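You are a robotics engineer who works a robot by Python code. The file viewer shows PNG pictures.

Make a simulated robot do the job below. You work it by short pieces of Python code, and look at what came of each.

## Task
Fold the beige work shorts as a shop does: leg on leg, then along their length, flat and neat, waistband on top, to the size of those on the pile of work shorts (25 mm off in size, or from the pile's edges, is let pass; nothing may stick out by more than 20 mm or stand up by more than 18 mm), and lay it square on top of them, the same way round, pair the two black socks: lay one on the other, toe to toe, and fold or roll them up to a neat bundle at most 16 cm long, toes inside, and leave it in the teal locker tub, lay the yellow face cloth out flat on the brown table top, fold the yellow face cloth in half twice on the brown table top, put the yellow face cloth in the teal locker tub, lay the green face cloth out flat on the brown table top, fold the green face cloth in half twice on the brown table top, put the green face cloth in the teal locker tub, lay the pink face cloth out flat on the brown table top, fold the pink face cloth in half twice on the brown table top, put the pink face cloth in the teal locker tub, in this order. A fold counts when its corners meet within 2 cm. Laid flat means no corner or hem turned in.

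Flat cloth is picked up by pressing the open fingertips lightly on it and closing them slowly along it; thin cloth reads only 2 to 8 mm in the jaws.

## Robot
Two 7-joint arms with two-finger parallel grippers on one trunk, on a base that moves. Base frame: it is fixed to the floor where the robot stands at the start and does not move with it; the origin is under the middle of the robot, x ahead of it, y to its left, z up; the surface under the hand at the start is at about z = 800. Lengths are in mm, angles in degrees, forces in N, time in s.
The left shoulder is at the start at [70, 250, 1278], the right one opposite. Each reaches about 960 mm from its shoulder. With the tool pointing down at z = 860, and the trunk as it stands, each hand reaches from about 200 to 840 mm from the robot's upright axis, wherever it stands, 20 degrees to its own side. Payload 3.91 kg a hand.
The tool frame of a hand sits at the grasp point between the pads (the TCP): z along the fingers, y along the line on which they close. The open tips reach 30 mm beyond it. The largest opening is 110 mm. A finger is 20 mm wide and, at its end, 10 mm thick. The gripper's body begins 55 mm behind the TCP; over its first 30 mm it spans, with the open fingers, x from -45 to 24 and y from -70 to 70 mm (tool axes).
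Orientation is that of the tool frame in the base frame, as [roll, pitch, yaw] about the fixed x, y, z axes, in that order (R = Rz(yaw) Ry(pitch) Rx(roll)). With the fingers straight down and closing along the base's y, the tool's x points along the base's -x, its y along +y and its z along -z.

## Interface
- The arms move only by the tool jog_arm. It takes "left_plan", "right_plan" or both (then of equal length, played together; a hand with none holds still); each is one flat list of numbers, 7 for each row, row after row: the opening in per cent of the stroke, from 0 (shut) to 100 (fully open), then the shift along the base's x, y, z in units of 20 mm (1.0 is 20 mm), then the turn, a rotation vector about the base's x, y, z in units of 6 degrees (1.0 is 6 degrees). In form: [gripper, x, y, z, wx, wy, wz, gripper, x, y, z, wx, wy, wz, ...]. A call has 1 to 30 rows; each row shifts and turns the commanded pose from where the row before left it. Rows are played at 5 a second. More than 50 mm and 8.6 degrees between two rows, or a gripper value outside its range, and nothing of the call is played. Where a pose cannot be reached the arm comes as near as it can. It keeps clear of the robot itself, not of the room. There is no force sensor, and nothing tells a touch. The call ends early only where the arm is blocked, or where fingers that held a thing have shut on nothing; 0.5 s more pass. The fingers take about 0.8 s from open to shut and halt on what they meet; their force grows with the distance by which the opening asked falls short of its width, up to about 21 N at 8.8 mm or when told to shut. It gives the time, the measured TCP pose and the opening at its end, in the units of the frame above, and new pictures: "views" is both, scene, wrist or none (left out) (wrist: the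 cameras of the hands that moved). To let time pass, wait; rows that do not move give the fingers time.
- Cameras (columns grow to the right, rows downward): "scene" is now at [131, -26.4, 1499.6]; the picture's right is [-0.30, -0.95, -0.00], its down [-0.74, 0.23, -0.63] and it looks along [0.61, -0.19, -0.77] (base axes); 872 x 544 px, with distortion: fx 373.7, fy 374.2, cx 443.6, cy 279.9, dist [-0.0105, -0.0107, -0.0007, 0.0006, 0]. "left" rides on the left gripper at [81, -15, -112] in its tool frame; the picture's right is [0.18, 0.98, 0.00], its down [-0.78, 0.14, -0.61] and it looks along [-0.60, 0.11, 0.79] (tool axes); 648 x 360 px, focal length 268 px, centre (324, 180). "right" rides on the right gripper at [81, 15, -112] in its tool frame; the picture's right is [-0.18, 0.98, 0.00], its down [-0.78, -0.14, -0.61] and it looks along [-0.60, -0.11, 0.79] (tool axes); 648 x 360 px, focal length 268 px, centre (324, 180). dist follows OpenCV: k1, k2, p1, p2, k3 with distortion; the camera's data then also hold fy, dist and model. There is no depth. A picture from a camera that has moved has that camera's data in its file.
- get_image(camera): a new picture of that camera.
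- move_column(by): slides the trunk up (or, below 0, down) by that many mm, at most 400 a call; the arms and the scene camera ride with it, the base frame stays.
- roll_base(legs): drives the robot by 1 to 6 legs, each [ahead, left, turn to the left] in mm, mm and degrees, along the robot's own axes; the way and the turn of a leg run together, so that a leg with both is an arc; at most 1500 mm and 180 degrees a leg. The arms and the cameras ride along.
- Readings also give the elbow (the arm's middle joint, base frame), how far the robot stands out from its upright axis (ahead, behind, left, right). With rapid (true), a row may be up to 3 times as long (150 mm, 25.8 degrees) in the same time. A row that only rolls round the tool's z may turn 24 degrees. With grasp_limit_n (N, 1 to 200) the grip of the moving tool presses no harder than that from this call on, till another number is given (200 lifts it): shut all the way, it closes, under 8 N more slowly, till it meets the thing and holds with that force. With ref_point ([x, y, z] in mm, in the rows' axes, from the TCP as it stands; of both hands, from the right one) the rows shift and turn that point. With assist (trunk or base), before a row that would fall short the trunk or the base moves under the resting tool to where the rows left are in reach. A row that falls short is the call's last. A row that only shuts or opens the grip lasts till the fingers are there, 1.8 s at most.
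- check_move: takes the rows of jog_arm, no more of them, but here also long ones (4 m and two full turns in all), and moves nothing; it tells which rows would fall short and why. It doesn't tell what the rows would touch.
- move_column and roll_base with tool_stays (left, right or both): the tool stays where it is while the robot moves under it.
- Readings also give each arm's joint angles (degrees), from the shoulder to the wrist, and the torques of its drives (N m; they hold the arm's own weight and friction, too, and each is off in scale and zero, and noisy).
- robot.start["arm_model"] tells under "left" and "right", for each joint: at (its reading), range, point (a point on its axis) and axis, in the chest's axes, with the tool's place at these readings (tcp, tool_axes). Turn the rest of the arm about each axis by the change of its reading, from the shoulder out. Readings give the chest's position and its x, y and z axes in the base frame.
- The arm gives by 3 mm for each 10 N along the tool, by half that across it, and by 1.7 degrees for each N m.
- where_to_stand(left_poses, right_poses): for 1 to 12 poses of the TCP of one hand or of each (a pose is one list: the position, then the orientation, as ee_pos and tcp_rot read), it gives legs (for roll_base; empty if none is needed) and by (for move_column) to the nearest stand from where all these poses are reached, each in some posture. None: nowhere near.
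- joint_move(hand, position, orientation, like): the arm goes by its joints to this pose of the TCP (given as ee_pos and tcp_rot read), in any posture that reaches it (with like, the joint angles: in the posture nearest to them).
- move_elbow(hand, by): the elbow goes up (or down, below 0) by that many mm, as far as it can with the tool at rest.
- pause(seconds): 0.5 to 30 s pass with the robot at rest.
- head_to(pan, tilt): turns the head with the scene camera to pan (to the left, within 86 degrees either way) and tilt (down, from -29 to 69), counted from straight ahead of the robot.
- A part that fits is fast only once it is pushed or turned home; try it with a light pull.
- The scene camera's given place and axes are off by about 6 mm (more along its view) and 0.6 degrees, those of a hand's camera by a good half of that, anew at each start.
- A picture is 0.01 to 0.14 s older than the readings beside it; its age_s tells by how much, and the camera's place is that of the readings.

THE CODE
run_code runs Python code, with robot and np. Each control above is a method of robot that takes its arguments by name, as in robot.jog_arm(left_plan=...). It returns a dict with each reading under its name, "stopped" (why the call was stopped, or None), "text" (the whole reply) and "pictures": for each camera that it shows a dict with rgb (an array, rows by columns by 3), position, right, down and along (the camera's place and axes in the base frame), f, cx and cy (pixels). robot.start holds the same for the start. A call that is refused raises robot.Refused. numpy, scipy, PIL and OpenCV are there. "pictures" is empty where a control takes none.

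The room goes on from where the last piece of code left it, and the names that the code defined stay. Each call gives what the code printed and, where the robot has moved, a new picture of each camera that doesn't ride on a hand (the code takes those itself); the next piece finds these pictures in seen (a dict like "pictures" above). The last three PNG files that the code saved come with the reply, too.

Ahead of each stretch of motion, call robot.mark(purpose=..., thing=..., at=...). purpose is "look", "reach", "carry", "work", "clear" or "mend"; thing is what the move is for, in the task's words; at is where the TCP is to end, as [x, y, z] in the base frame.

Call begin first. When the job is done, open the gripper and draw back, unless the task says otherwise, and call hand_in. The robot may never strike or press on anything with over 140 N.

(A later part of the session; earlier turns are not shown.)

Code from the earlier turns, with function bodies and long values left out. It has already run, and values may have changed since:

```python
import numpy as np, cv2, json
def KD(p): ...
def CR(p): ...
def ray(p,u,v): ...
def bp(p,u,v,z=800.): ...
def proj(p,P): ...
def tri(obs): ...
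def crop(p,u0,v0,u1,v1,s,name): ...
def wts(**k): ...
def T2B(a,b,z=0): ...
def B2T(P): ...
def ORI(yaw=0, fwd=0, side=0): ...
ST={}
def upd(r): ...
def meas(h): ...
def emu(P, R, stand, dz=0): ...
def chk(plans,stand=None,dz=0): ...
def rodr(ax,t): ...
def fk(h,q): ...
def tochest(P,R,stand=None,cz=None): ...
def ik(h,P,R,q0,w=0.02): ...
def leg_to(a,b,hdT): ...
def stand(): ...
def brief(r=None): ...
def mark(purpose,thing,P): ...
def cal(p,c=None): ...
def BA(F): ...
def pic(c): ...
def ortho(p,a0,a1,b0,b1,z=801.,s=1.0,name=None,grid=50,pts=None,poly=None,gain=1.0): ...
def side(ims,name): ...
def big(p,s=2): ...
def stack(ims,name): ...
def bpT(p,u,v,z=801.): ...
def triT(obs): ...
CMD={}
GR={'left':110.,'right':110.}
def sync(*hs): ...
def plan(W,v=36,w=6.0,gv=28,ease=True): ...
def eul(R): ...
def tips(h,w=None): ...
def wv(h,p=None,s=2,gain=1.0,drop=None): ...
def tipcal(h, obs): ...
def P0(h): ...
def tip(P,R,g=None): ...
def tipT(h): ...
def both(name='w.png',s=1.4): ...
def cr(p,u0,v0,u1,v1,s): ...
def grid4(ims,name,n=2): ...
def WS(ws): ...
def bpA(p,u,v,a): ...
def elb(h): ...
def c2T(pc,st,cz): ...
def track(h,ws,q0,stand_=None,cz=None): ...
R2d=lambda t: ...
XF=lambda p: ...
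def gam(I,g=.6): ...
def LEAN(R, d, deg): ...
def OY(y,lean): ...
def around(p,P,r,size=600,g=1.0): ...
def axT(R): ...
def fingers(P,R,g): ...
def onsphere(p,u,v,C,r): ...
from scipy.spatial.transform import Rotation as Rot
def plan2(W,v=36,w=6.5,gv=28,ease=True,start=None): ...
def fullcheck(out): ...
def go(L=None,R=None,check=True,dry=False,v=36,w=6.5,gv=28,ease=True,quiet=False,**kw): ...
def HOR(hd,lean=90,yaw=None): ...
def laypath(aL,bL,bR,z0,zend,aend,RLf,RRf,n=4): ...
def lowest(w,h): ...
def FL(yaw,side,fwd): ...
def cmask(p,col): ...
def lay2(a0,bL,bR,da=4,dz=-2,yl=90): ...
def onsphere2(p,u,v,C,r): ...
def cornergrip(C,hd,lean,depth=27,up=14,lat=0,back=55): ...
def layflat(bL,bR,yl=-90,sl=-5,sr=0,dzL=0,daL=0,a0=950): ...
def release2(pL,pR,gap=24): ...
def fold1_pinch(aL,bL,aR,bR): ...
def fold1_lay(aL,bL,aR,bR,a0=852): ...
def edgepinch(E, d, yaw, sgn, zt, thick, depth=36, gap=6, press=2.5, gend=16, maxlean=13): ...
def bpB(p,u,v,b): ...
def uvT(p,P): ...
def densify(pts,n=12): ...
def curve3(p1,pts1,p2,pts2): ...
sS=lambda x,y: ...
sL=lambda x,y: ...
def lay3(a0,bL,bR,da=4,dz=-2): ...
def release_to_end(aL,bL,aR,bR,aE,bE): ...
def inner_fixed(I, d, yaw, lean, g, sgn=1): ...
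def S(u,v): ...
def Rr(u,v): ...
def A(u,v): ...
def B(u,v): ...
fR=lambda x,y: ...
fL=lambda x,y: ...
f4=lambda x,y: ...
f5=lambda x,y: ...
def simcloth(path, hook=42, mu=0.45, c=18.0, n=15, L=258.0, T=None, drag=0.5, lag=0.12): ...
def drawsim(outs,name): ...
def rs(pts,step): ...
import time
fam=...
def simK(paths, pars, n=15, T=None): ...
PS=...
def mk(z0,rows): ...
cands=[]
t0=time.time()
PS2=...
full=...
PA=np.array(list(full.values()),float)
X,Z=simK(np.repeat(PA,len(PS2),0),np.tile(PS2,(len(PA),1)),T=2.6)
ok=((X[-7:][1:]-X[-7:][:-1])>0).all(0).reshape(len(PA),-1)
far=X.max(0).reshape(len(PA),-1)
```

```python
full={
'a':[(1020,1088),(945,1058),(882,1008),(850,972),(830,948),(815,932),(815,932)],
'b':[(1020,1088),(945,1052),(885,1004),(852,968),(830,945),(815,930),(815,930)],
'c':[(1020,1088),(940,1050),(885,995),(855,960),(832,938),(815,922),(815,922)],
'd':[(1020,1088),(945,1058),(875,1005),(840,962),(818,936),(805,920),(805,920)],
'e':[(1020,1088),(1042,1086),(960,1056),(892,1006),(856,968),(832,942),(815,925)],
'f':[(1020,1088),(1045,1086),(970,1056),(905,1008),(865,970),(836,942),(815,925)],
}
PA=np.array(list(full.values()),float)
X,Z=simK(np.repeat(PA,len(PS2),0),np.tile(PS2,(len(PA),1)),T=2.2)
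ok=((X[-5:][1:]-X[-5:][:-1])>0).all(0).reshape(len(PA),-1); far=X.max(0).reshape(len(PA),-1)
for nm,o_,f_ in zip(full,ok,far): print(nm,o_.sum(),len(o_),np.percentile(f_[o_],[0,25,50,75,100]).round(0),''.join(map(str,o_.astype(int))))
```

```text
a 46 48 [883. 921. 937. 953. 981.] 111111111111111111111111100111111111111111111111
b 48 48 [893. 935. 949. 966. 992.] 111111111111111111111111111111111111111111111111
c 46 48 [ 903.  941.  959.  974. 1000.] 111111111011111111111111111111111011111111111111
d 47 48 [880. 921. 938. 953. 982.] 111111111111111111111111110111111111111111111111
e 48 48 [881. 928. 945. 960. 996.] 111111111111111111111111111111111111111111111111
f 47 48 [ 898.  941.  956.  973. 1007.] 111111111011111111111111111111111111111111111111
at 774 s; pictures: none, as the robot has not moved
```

```python
def play(L,R,**kw):
    out={}
    for h,W_ in (('left',L),('right',R)):
        P=np.array([CMD[h][0]]+[T2B(*w[0]) for w in W_],float); Rr=Rot.concatenate([CMD[h][1]]+[w[1] for w in W_])
        out[h]=dict(rows=np.c_[np.full(len(W_),GR[h]/1.1),np.diff(P,axis=0)/20,np.degrees((Rr[1:]*Rr[:-1].inv()).as_rotvec())/6],P=P,R=Rr,G=np.full(len(P),GR[h]))
    N,txt=fullcheck(out); assert 'every row is in reach' in txt, txt
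    r=robot.jog_arm(**{h+'_plan':[float(x) for x in o['rows'].ravel()] for h,o in out.items()},**kw); upd(r)
    for h,o in out.items(): CMD[h]=(o['P'][-1].copy(),o['R'][-1])
    if r['stopped']: print('STOPPED',r['stopped']); sync()
    return r
pts=[(945,1052,22,20),(885,1004,26,18),(852,968,31,14),(830,945,35,11),(815,930,37,9)]
Lw=[tip([a-6,-552,z+dz],FL(-90,-26,f)) for a,z,f,dz in pts]
Rw=[tip([a,-799,z],FL(90,-8,f)) for a,z,f,dz in pts]
mark('mend','pink face cloth',T2B(*Rw[-1][0]))
t0=ST['time'] if 'time' in ST else None
r=play(Lw,Rw,rapid=True)
print(t0,r.get('time'),tipT('left'),tipT('right'),ST['left_gripper_width'],ST['right_gripper_width'])
p=pic('scene');pl=pic('left');pr=pic('right')
both('h.png'); cr(p,330,200,560,360,5).save('s.png')
```

```text
None None [ 808.  -552.7  938.9] [ 814.7 -799.8  930.2] 3.9 2.7
at 776 s; pictures: scene, h.png, s.png
```

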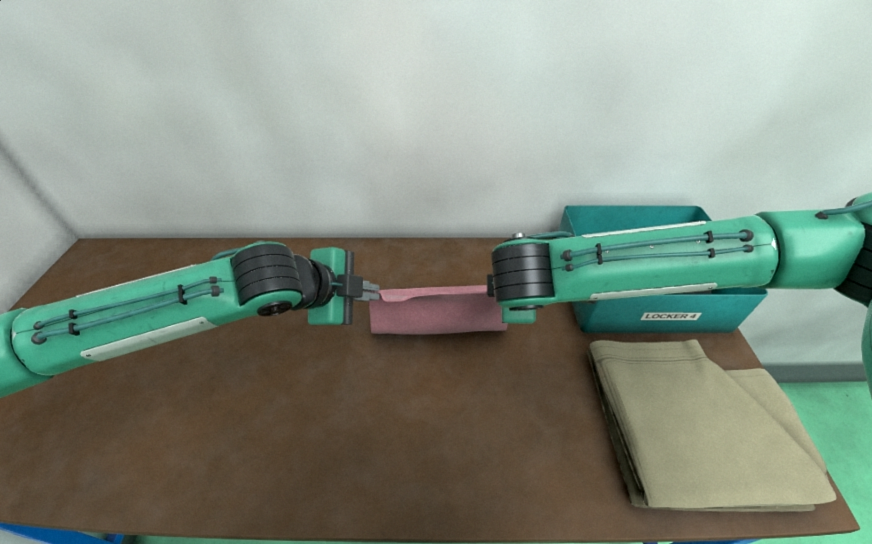

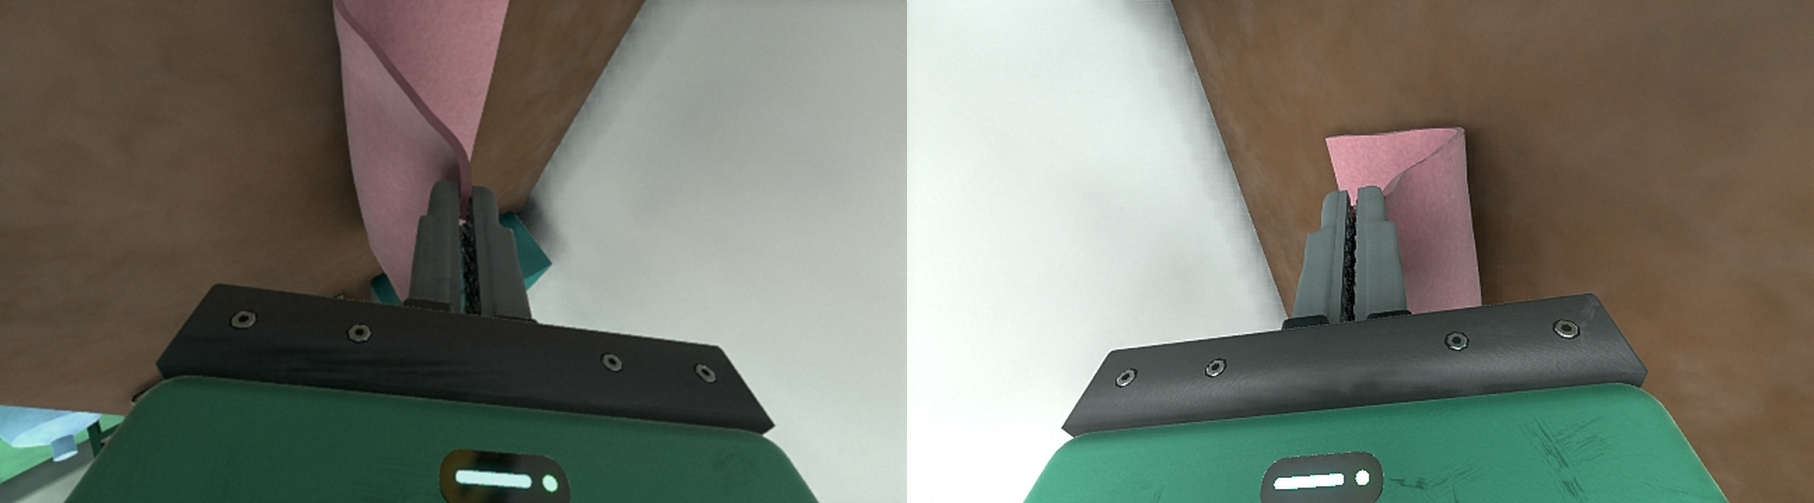

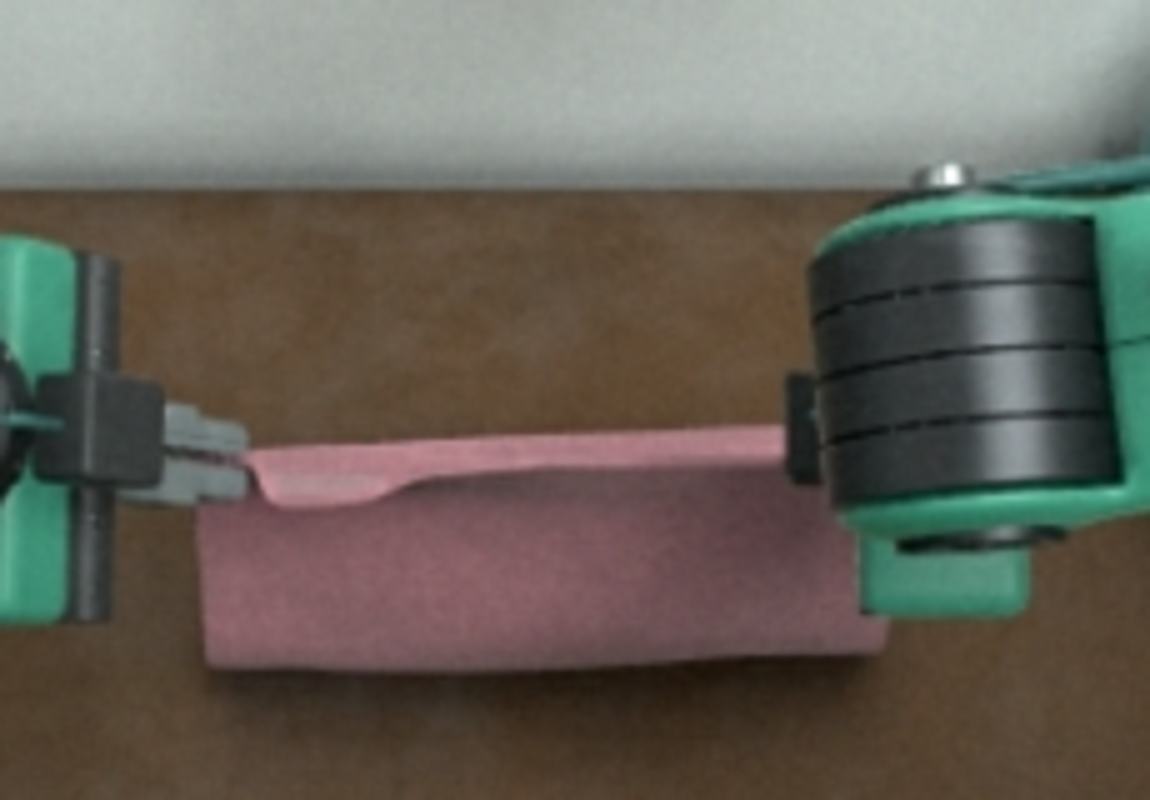

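```python
print('FR',bpT(pr,(1326-907)/1.4,138/1.4,805))
for x,y in [(260,450),(500,436),(770,425)]: print(bpT(p,330+x/5,200+y/5,805))
for x,y in [(508,2),(490,80),(474,150)]: print('l',bpT(pl,x/1.4,y/1.4,805))
cr(pr,285,75,410,150,10).save('h.png')
```

```text
FR [ 952.9 -793.4  805. ]
[ 933.9 -535.8  805. ]
[ 942.1 -643.8  805. ]
[ 948.6 -766.6  805. ]
l [ 938.8 -571.2  805. ]
l [ 943.7 -637.5  805. ]
l [ 950.9 -730.   805. ]
at 776 s; pictures: h.png
```

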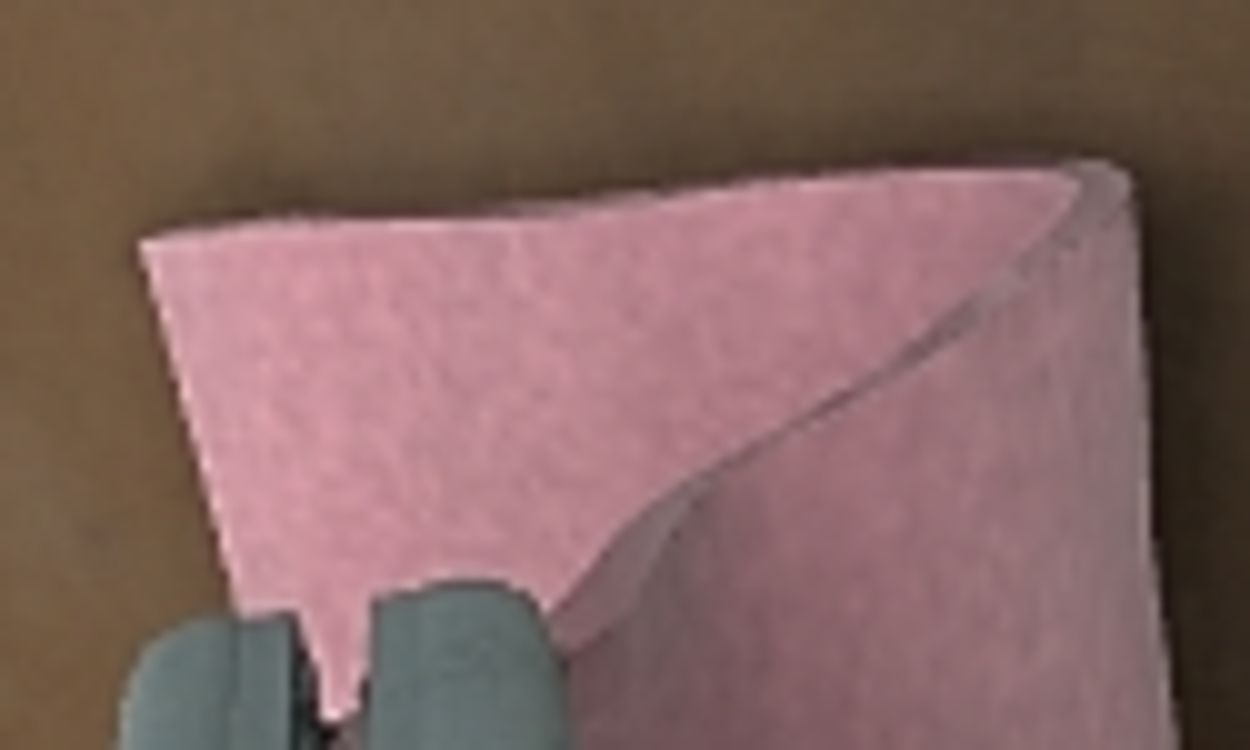

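```python
pts=[(755,888,41),(708,840,44),(677,812,46)]
Lw=[tip([a-4,-552,z+2+dz],FL(-90,-26,f)) for (a,z,f),dz in zip(pts,(4,1,0))]
Rw=[tip([a,-799,z],FL(90,-8,f)) for a,z,f in pts]
mark('work','pink face cloth',T2B(*Rw[-1][0]))
go(L=Lw,R=Rw,v=22)
print(ST['left_gripper_width'],ST['right_gripper_width'])
p=pic('scene');pl=pic('left');pr=pic('right')
both('h.png'); ortho(p,620,1020,-880,-480,804,2.2,'s.png',50)
```

```text
left 11 rows tip [ 671.9 -552.   814.3] lag [-1.   0.   0.4] rot 0.2 w 3.9 q [ 36  57 -81 134  -1 -50  -5]
right 11 rows tip [ 677.  -799.4  812.4] lag [ 0.1 -0.4  0.5] rot 0.2 w 2.7 q [  72   28 -119  130   14 -100   27]
3.9 2.7
at 779 s; pictures: scene, h.png, s.png
```

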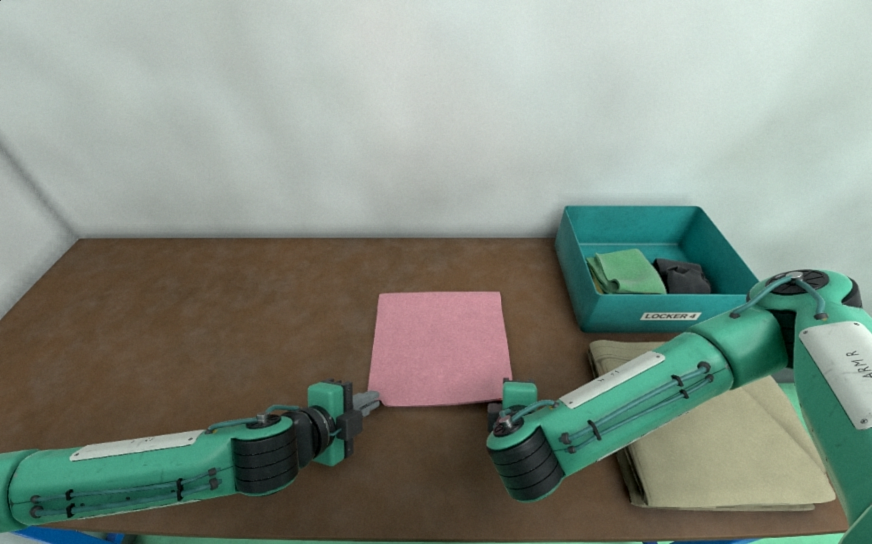

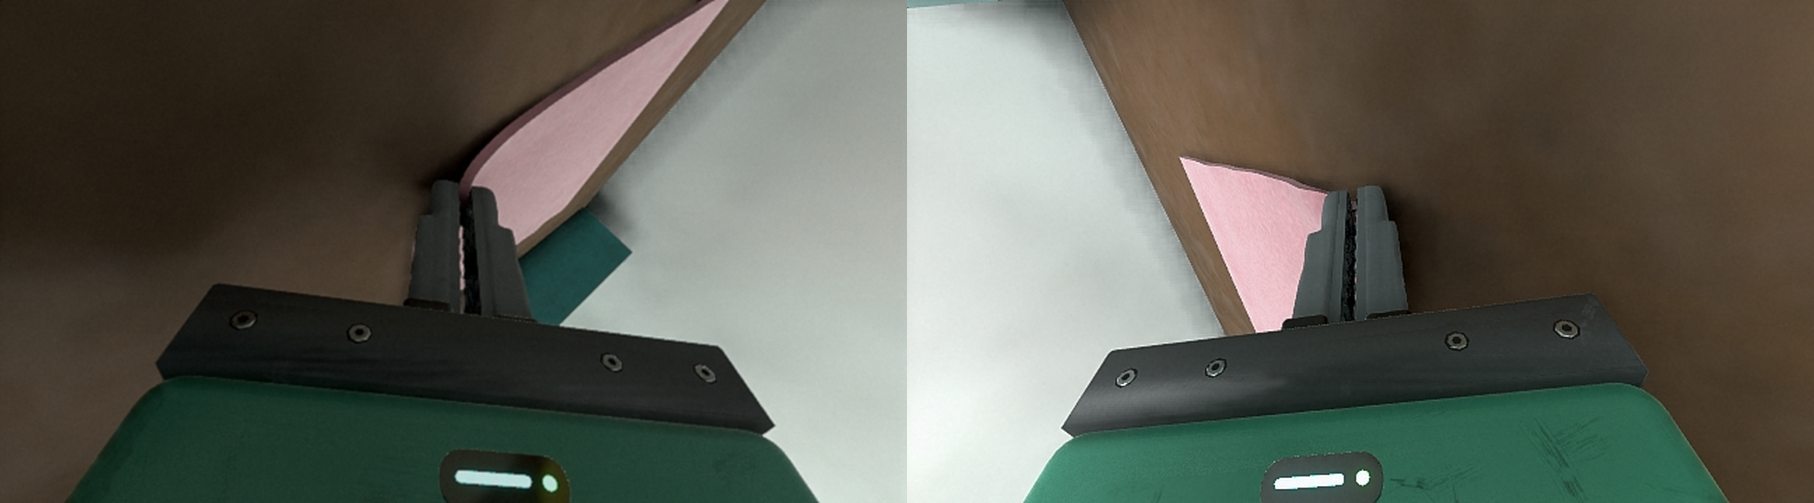

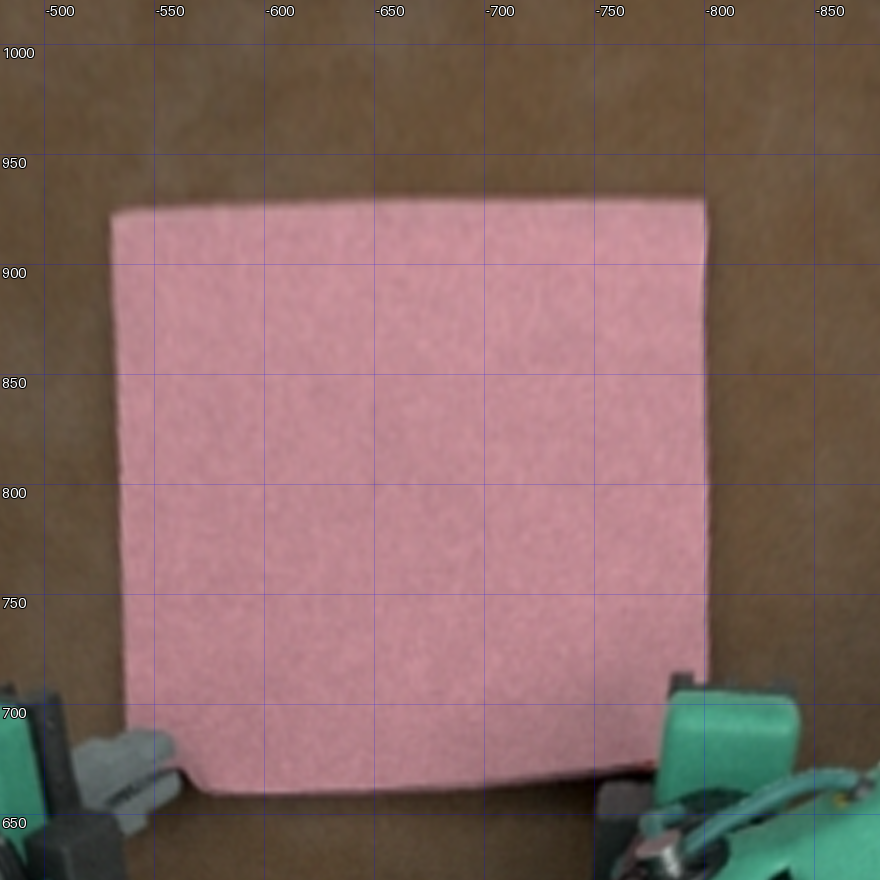

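```python
Lw,Rw=release2([673,-552,814],[677,-799,812])
Lw+=[tip([728,-545,885],FL(-90,0,14),56),tip([795,-556,848],ORI(-90,0),60)]
Rw+=[tip([730,-800,885],FL(90,0,14),56),tip([797,-780,846],ORI(90,0),60)]
print([lowest(w,'left')['tip'] for w in Lw[:2]],[lowest(w,'right')['tip'] for w in Rw[:2]])
mark('reach','pink face cloth',T2B(*Rw[-1][0]))
go(L=Lw,R=Rw,v=[8,16,30,30,22],w=7.5,gv=12)
upd(robot.pause(seconds=1.0))
p=pic('scene');pl=pic('left');pr=pic('right')
both('h.png'); ortho(p,620,1020,-880,-480,804,2.2,'s.png',50)
```

```text
[np.float64(809.3), np.float64(812.3)] [np.float64(809.4), np.float64(812.4)]
left 19 rows tip [ 794.  -557.1  847.8] lag [-0.9 -1.1 -0.2] rot 0.2 w 58.9 q [ 59  30 -68  99  64 -99 -28]
right 19 rows tip [ 797.4 -780.3  846.6] lag [ 0.4 -0.4  0.6] rot 0.3 w 58.5 q [  85   30 -103   98   84  -75  -21]
at 784 s; pictures: scene, h.png, s.png
```

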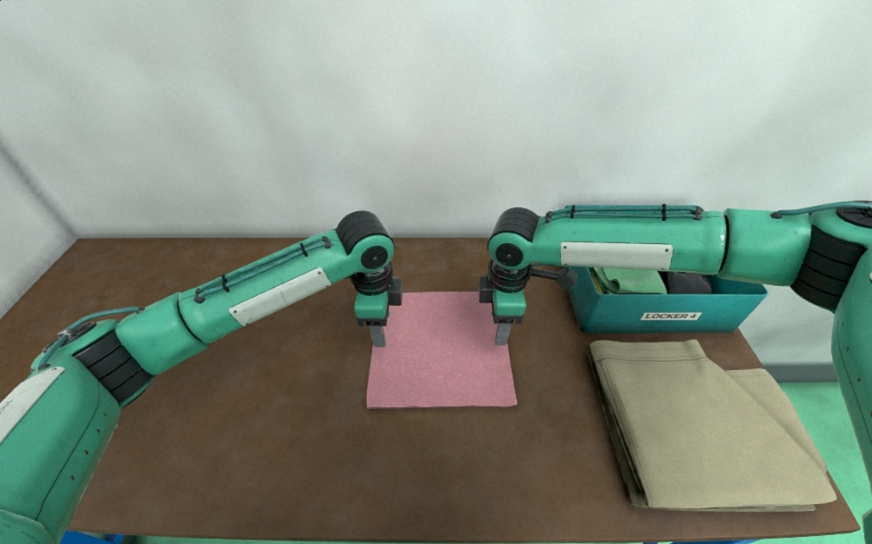

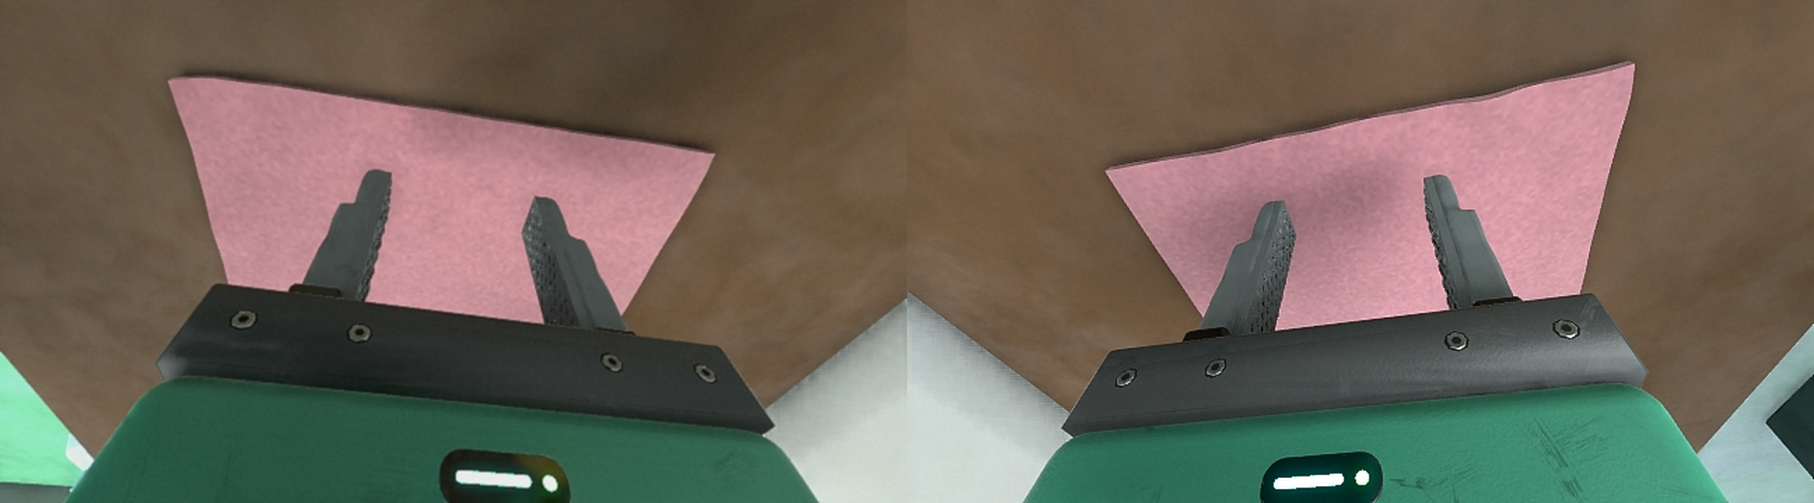

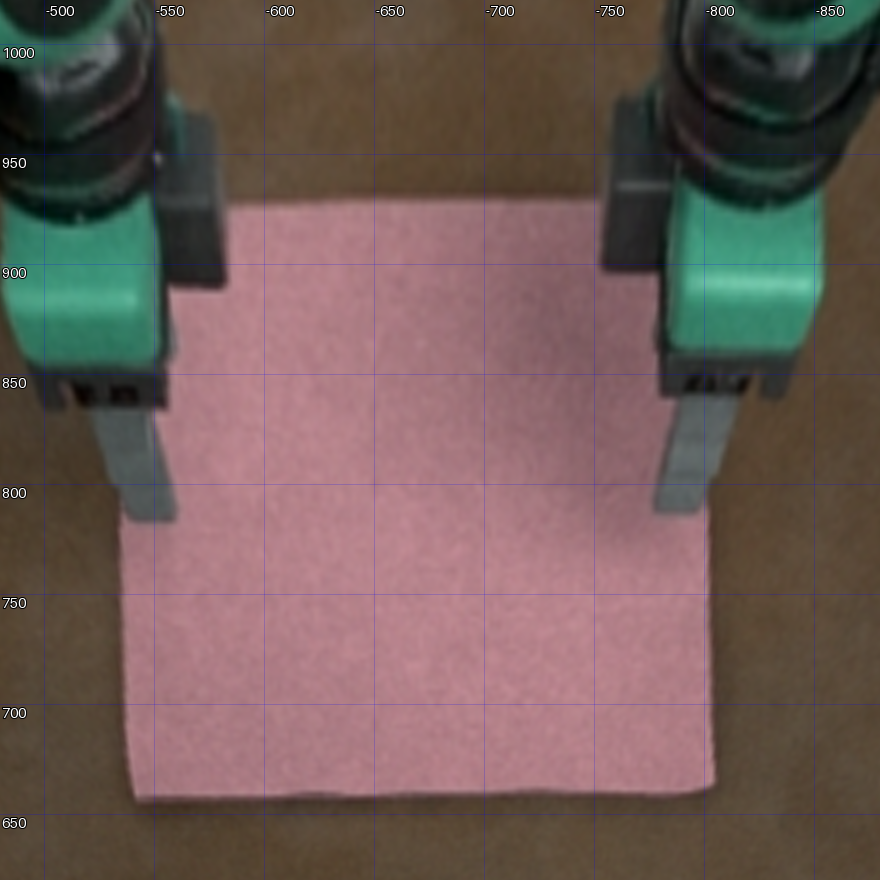

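```python
NL=bpT(pl,168/1.4,80/1.4,805);FLc=bpT(pl,715/1.4,155/1.4,805)
FRc=bpT(pr,(1105-907)/1.4,171/1.4,805);NR=bpT(pr,(1635-907)/1.4,65/1.4,805)
print(NL,FLc,NR,FRc); print('mid L',(NL+FLc)/2,np.linalg.norm(NL-FLc),'mid R',(NR+FRc)/2,np.linalg.norm(NR-FRc))
print('edge mid',bpT(pl,470/1.4,115/1.4,805),bpT(pr,(1370-907)/1.4,121/1.4,805))
print('scene near',bpT(p,367.2,408.3,805),bpT(p,517.3,404.5,805))
side([cr(pl,105,40,165,90,7),cr(pl,480,90,540,140,7),cr(pr,125,100,185,150,7),cr(pr,480,30,540,80,7)],'h.png')
```

```text
[ 657.8 -541.8  805. ] [ 921.4 -530.4  805. ] [ 668.  -805.8  805. ] [ 928.4 -802.2  805. ]
mid L [ 789.6 -536.1  805. ] 263.84639470722357 mid R [ 798.2 -804.   805. ] 260.4248836036987
edge mid [ 794.3 -532.9  805. ] [ 787.6 -802.7  805. ]
scene near [ 655.6 -542.2  805. ] [ 662.3 -804.2  805. ]
at 784 s; pictures: h.png
```

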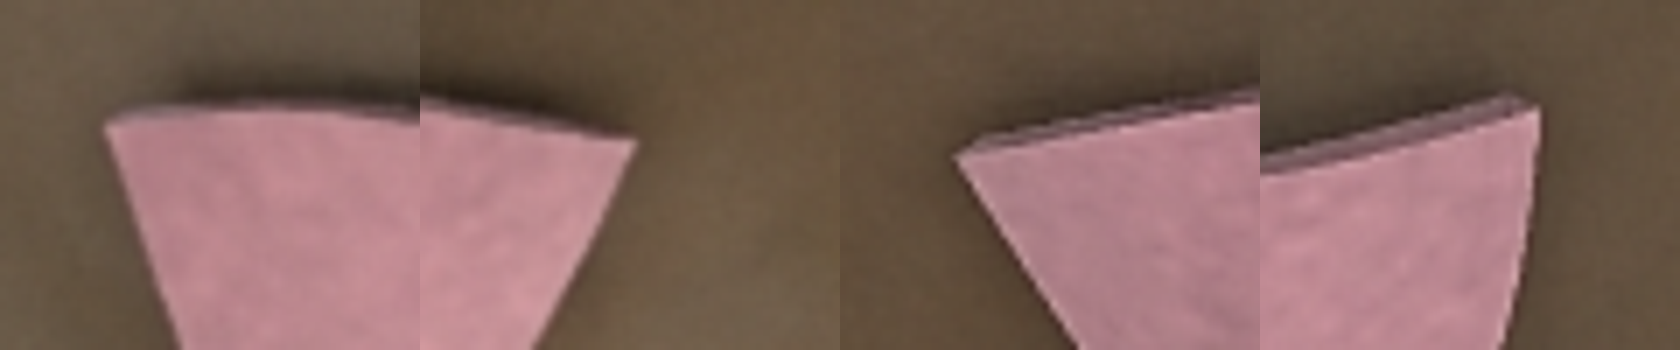

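```python
aL,bL,aR,bR=794,-555.5,797.3,-781
mark('work','pink face cloth',T2B(aR,bR,829))
fold1_pinch(aL,bL,aR,bR)
print(ST['left_gripper_width'],ST['right_gripper_width'])
both('h.png')
```

```text
left 6 rows tip [ 793.2 -556.2  803.8] lag [-0.8 -0.7  2.3] rot 0.3 w 58.9 q [ 56  30 -70  97  61 -94 -29]
right 6 rows tip [ 796.9 -781.8  801.5] lag [-0.4 -0.7  2.5] rot 0.3 w 58.5 q [  81   28 -105   95   80  -72  -22]
left 9 rows tip [ 792.6 -556.8  803.8] lag [-1.5 -1.2  2.3] rot 0.3 w 7.4 q [ 56  30 -70  97  61 -94 -29]
right 9 rows tip [ 797.9 -781.5  801.4] lag [ 0.6 -0.5  2.4] rot 0.3 w 7.0 q [  82   28 -105   95   80  -72  -22]
7.4 7.0
at 799 s; pictures: scene, h.png
```

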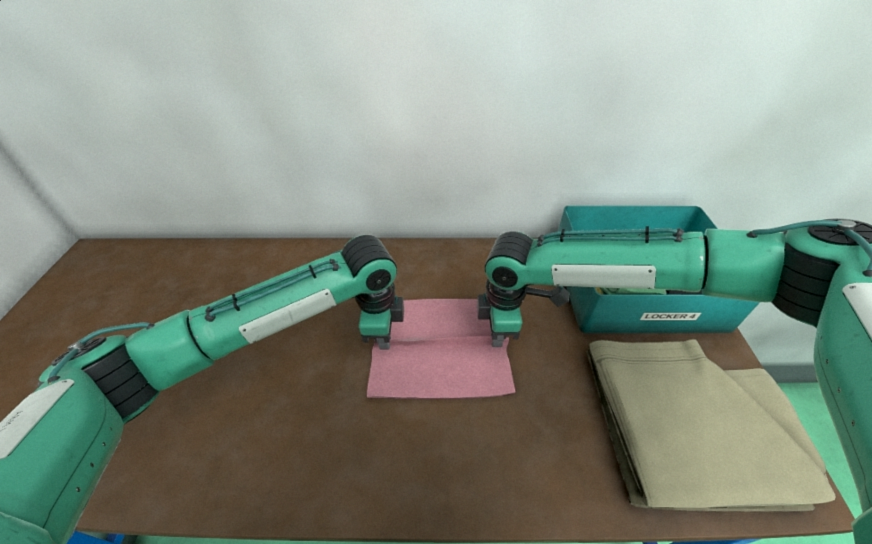

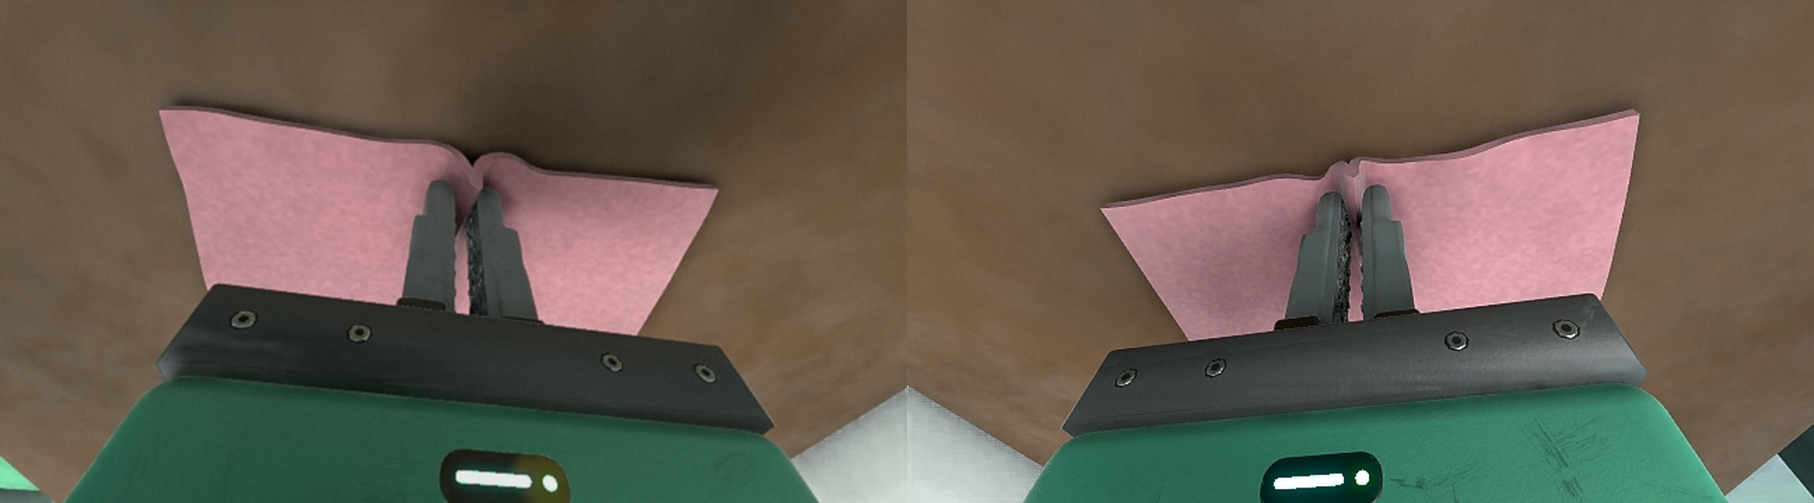

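```python
pl=pic('left');pr=pic('right')
NL=bpT(pl,159/1.4,111/1.4,805);FLc=bpT(pl,718/1.4,189/1.4,805)
FRc=bpT(pr,(1101-907)/1.4,209/1.4,805);NR=bpT(pr,(1639-907)/1.4,115/1.4,805)
print(NL,FLc,NR,FRc,'L',792.6-NL[0],FLc[0]-792.6,'R',797.9-NR[0],FRc[0]-797.9)
pts=[(805,840,5),(830,905,22),(872,942,44)]
Lw=[tip([a-2,bL,z+2],FL(-90,0,f)) for a,z,f in pts];Rw=[tip([a+2,bR,z],FL(90,0,f)) for a,z,f in pts]
mark('work','pink face cloth',T2B(*Rw[-1][0]))
go(L=Lw,R=Rw,v=20)
p=pic('scene');pl=pic('left');pr=pic('right')
both('h.png'); cr(p,330,200,560,360,5).save('s.png')
```

```text
[ 678.7 -538.7  805. ] [ 894.6 -529.7  805. ] [ 691.3 -805.4  805. ] [ 904.8 -801.   805. ] L 113.89999999999998 102.0 R 106.60000000000002 106.89999999999998
left 11 rows tip [ 869.4 -556.4  943.8] lag [-0.6 -1.  -0.3] rot 0.1 w 4.3 q [ 62  36 -72 115  27 -86 -18]
right 11 rows tip [ 873.6 -781.7  942.7] lag [-0.5 -0.8  0.6] rot 0.2 w 5.9 q [  91   33 -106  113   38  -73    4]
at 801 s; pictures: scene, h.png, s.png
```

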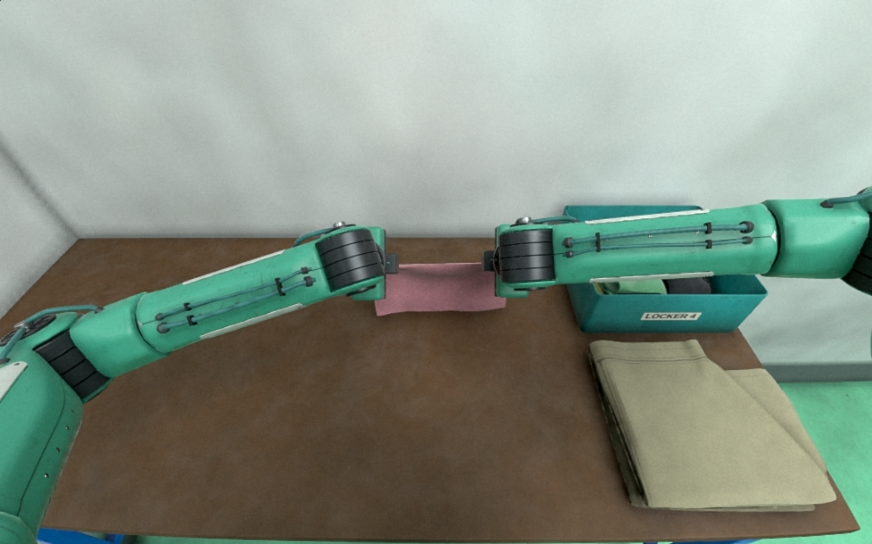

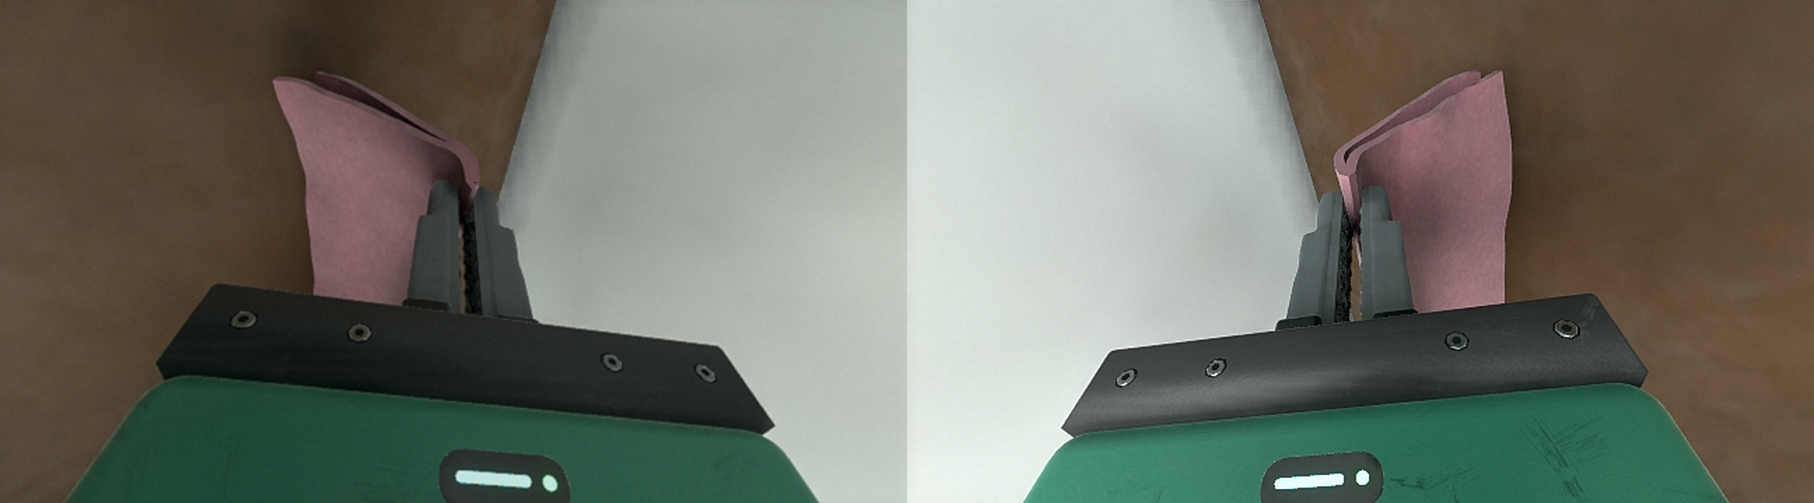

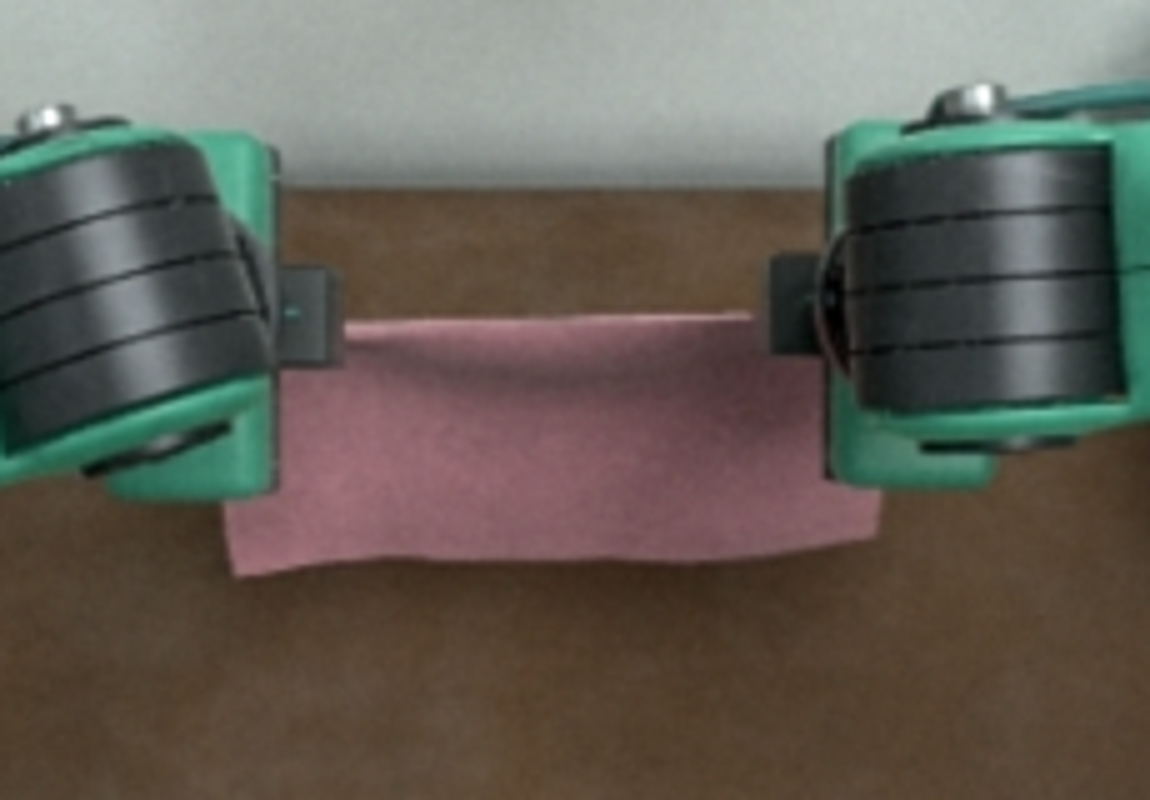

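```python
side([cr(pl,180,35,360,150,5),cr(pr,290,35,450,150,5)],'h.png')
f5=lambda x,y:(330+x/5,200+y/5)
print('NL',triT([(pl,273/1.4,80/1.4),(p,*f5(237,577))]),'NR',triT([(pr,(1503-907)/1.4,71/1.4),(p,*f5(877,536))]))
for q in [(273,80),(295,80),(320,90),(360,103),(400,120),(440,140)]: print('near',bpB(pl,q[0]/1.4,q[1]/1.4,-536))
for q in [(317,73),(335,75),(360,87),(400,108),(440,132)]: print('far',bpB(pl,q[0]/1.4,q[1]/1.4,-530))
```

```text
NL (array([ 843.5, -539.9,  827.4]), array([0.1, 0.1])) NR (array([ 870.4, -804.1,  822.3]), array([1.6, 1.6]))
near [ 838.1 -536.   841.5]
near [ 848.2 -536.   842.7]
near [ 852.7 -536.   858.5]
near [ 861.6 -536.   878.7]
near [ 866.9 -536.   901.9]
near [ 869.4 -536.   925.6]
far [ 854.4 -530.   853.1]
far [ 861.6 -530.   856.9]
far [ 863.6 -530.   875.3]
far [ 864.9 -530.   903.5]
far [ 863.8 -530.   930.3]
at 801 s; pictures: h.png
```

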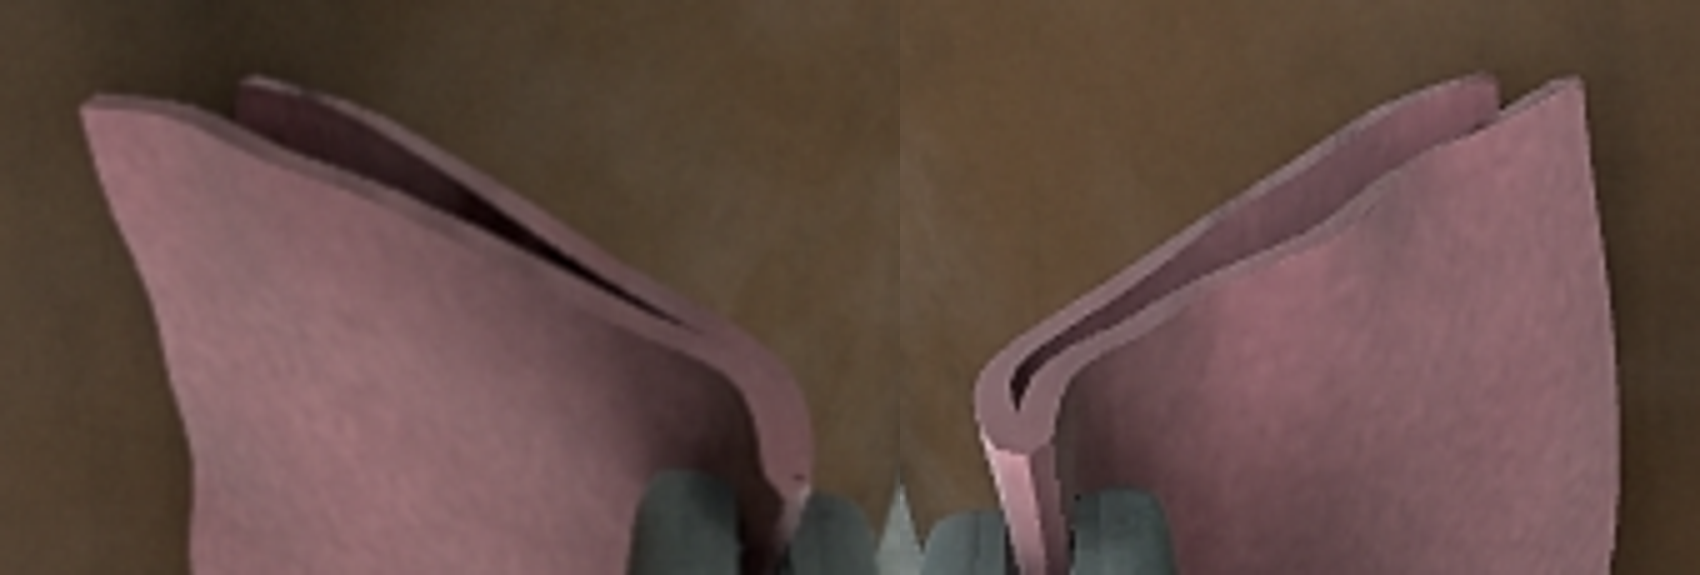

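```python
PS3=np.array([[hk,mu,c,L_,dr,lg] for hk,mu,c in [(35,.22,18),(45,.35,14),(45,.3,24),(30,.5,18)] for L_ in (114,121,128) for dr,lg in [(.4,.08),(2.5,.2),(.4,.2),(2.5,.08)]])
def pad(P,n=10): return list(P)+[P[-1]]*(n-len(P))
full={
'lay3':pad([(872,942),(863,934),(854,926),(837,921),(820,916),(802,908),(784,899),(767,884),(750,868),(738,851)]),
'a':pad([(872,942),(822,912),(782,884),(756,862)]),
'b':pad([(872,942),(812,905),(772,874),(752,856)]),
'c':pad([(872,942),(800,900),(764,868),(750,854)]),
'd':pad([(872,942),(812,915),(766,878),(748,856)]),
'e':pad([(872,942),(830,916),(790,890),(756,862)]),
'f':pad([(872,942),(895,940),(835,908),(790,878),(760,856)]),
'g':pad([(872,942),(900,940),(835,900),(790,872),(760,852)]),
'h':pad([(872,942),(815,895),(775,868),(752,852)]),
'i':pad([(872,942),(790,890),(758,860),(748,850)]),
}
PA=np.array(list(full.values()),float)
X,Z=simK(np.repeat(PA,len(PS3),0),np.tile(PS3,(len(PA),1)),n=8,T=2.2)
ok=((X[-3:][1:]-X[-3:][:-1])>0).all(0).reshape(len(PA),-1); far=X.max(0).reshape(len(PA),-1)
for nm,o_,f_ in zip(full,ok,far): print(nm,o_.sum(),len(o_),np.percentile(f_[o_],[0,50,100]).round(0) if o_.any() else '',''.join(map(str,o_.astype(int))))
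```

```text
lay3 28 48 [810. 824. 839.] 000010011001111111111111000000000000111111111111
a 44 48 [819. 835. 850.] 110111111111111111111111100111011111111111111111
b 46 48 [815. 835. 851.] 111111111111111111111111100111111111111111111111
c 48 48 [802. 830. 847.] 111111111111111111111111111111111111111111111111
d 43 48 [803. 827. 844.] 110111111111111111111111000111011111111111111111
e 41 48 [818. 836. 850.] 110111111111111111111111000010011111111111111111
f 48 48 [819. 844. 860.] 111111111111111111111111111111111111111111111111
g 48 48 [822. 848. 864.] 111111111111111111111111111111111111111111111111
h 46 48 [827. 842. 856.] 111111110110111111111111111111111111111111111111
i 48 48 [796. 830. 845.] 111111111111111111111111111111111111111111111111
at 801 s; pictures: none, as the robot has not moved
```

```python
pts=[(800,900,44),(764,868,45),(746,851,45),(731,836,45),(719,823,45),(712,816,45),(710,814,45)]
Lw=[tip([a-2,bL,z],FL(-90,0,f)) for a,z,f in pts];Rw=[tip([a+2,bR,z-2],FL(90,0,f)) for a,z,f in pts]
mark('work','pink face cloth',T2B(*Rw[-1][0]))
r=play(Lw,Rw,rapid=True)
print(tipT('left'),tipT('right'),ST['left_gripper_width'],ST['right_gripper_width'])
p=pic('scene');pl=pic('left');pr=pic('right')
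both('h.png'); ortho(p,660,900,-850,-490,808,3,'s.png',20)
```

```text
[ 707.4 -555.8  813.4] [ 712.  -781.4  812.5] 4.3 5.9
at 803 s; pictures: scene, h.png, s.png
```

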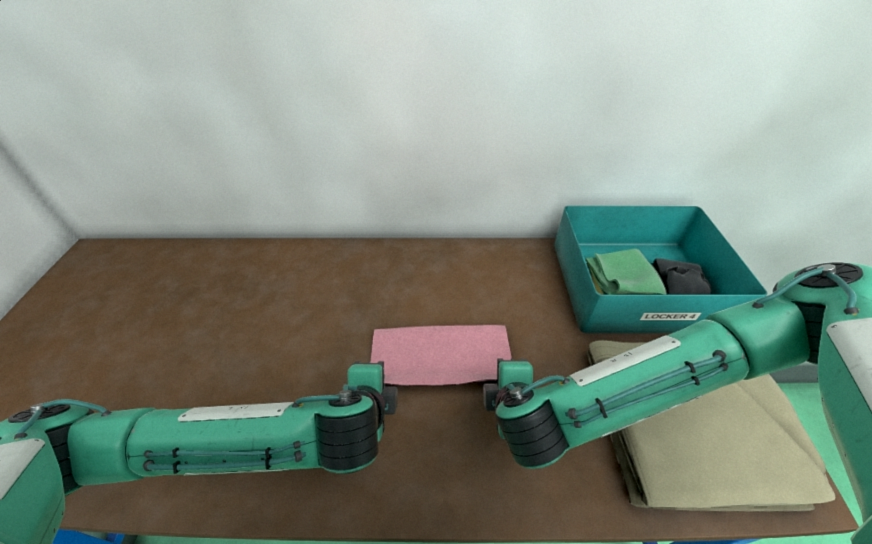

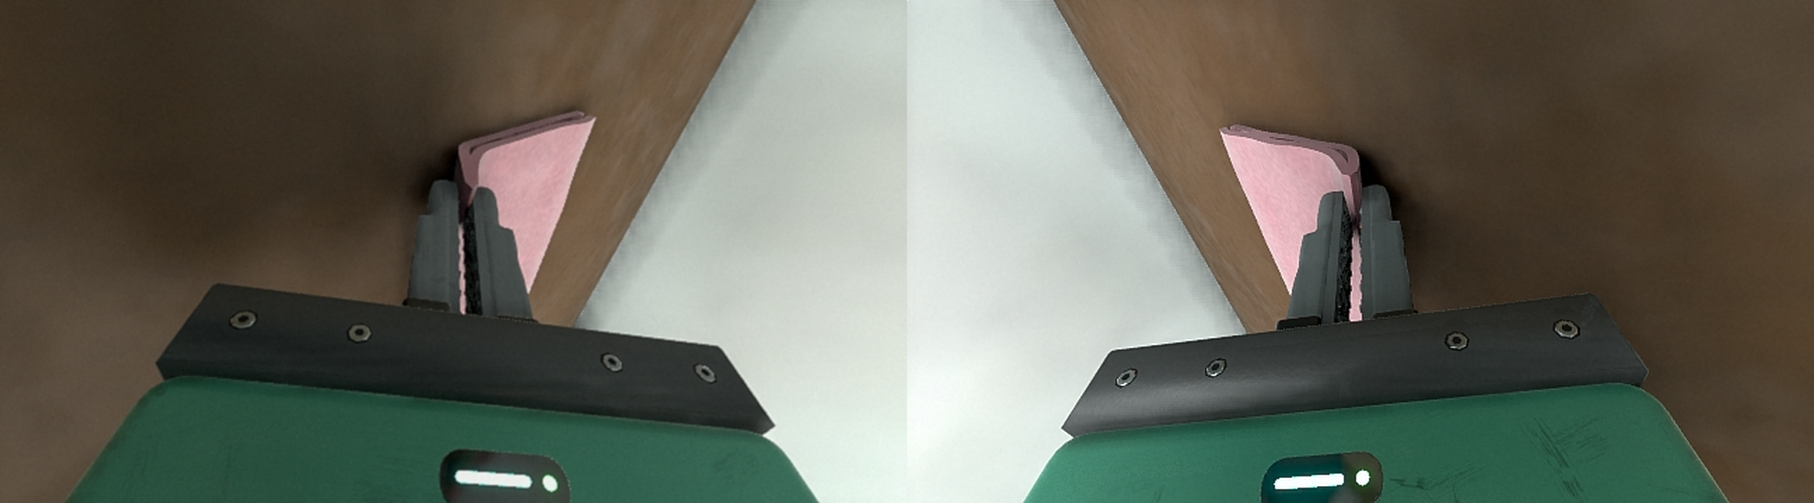

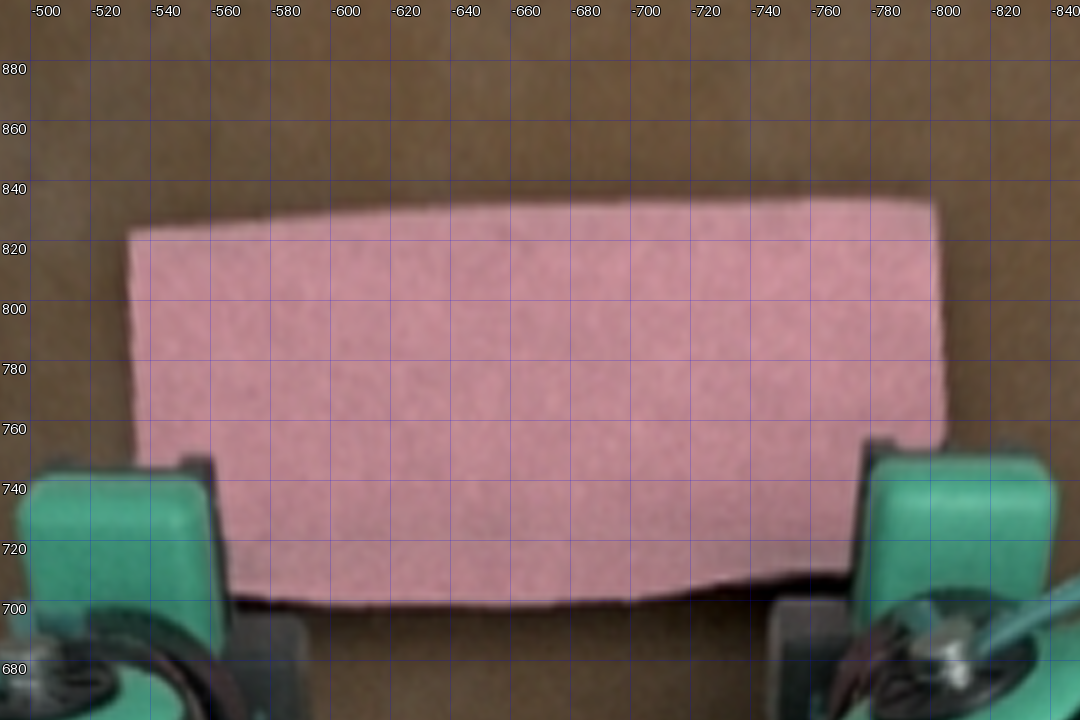

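```python
side([cr(pl,315,65,440,150,7),cr(pr,210,75,335,160,7)],'h.png')
```

```text
at 803 s; pictures: h.png
```

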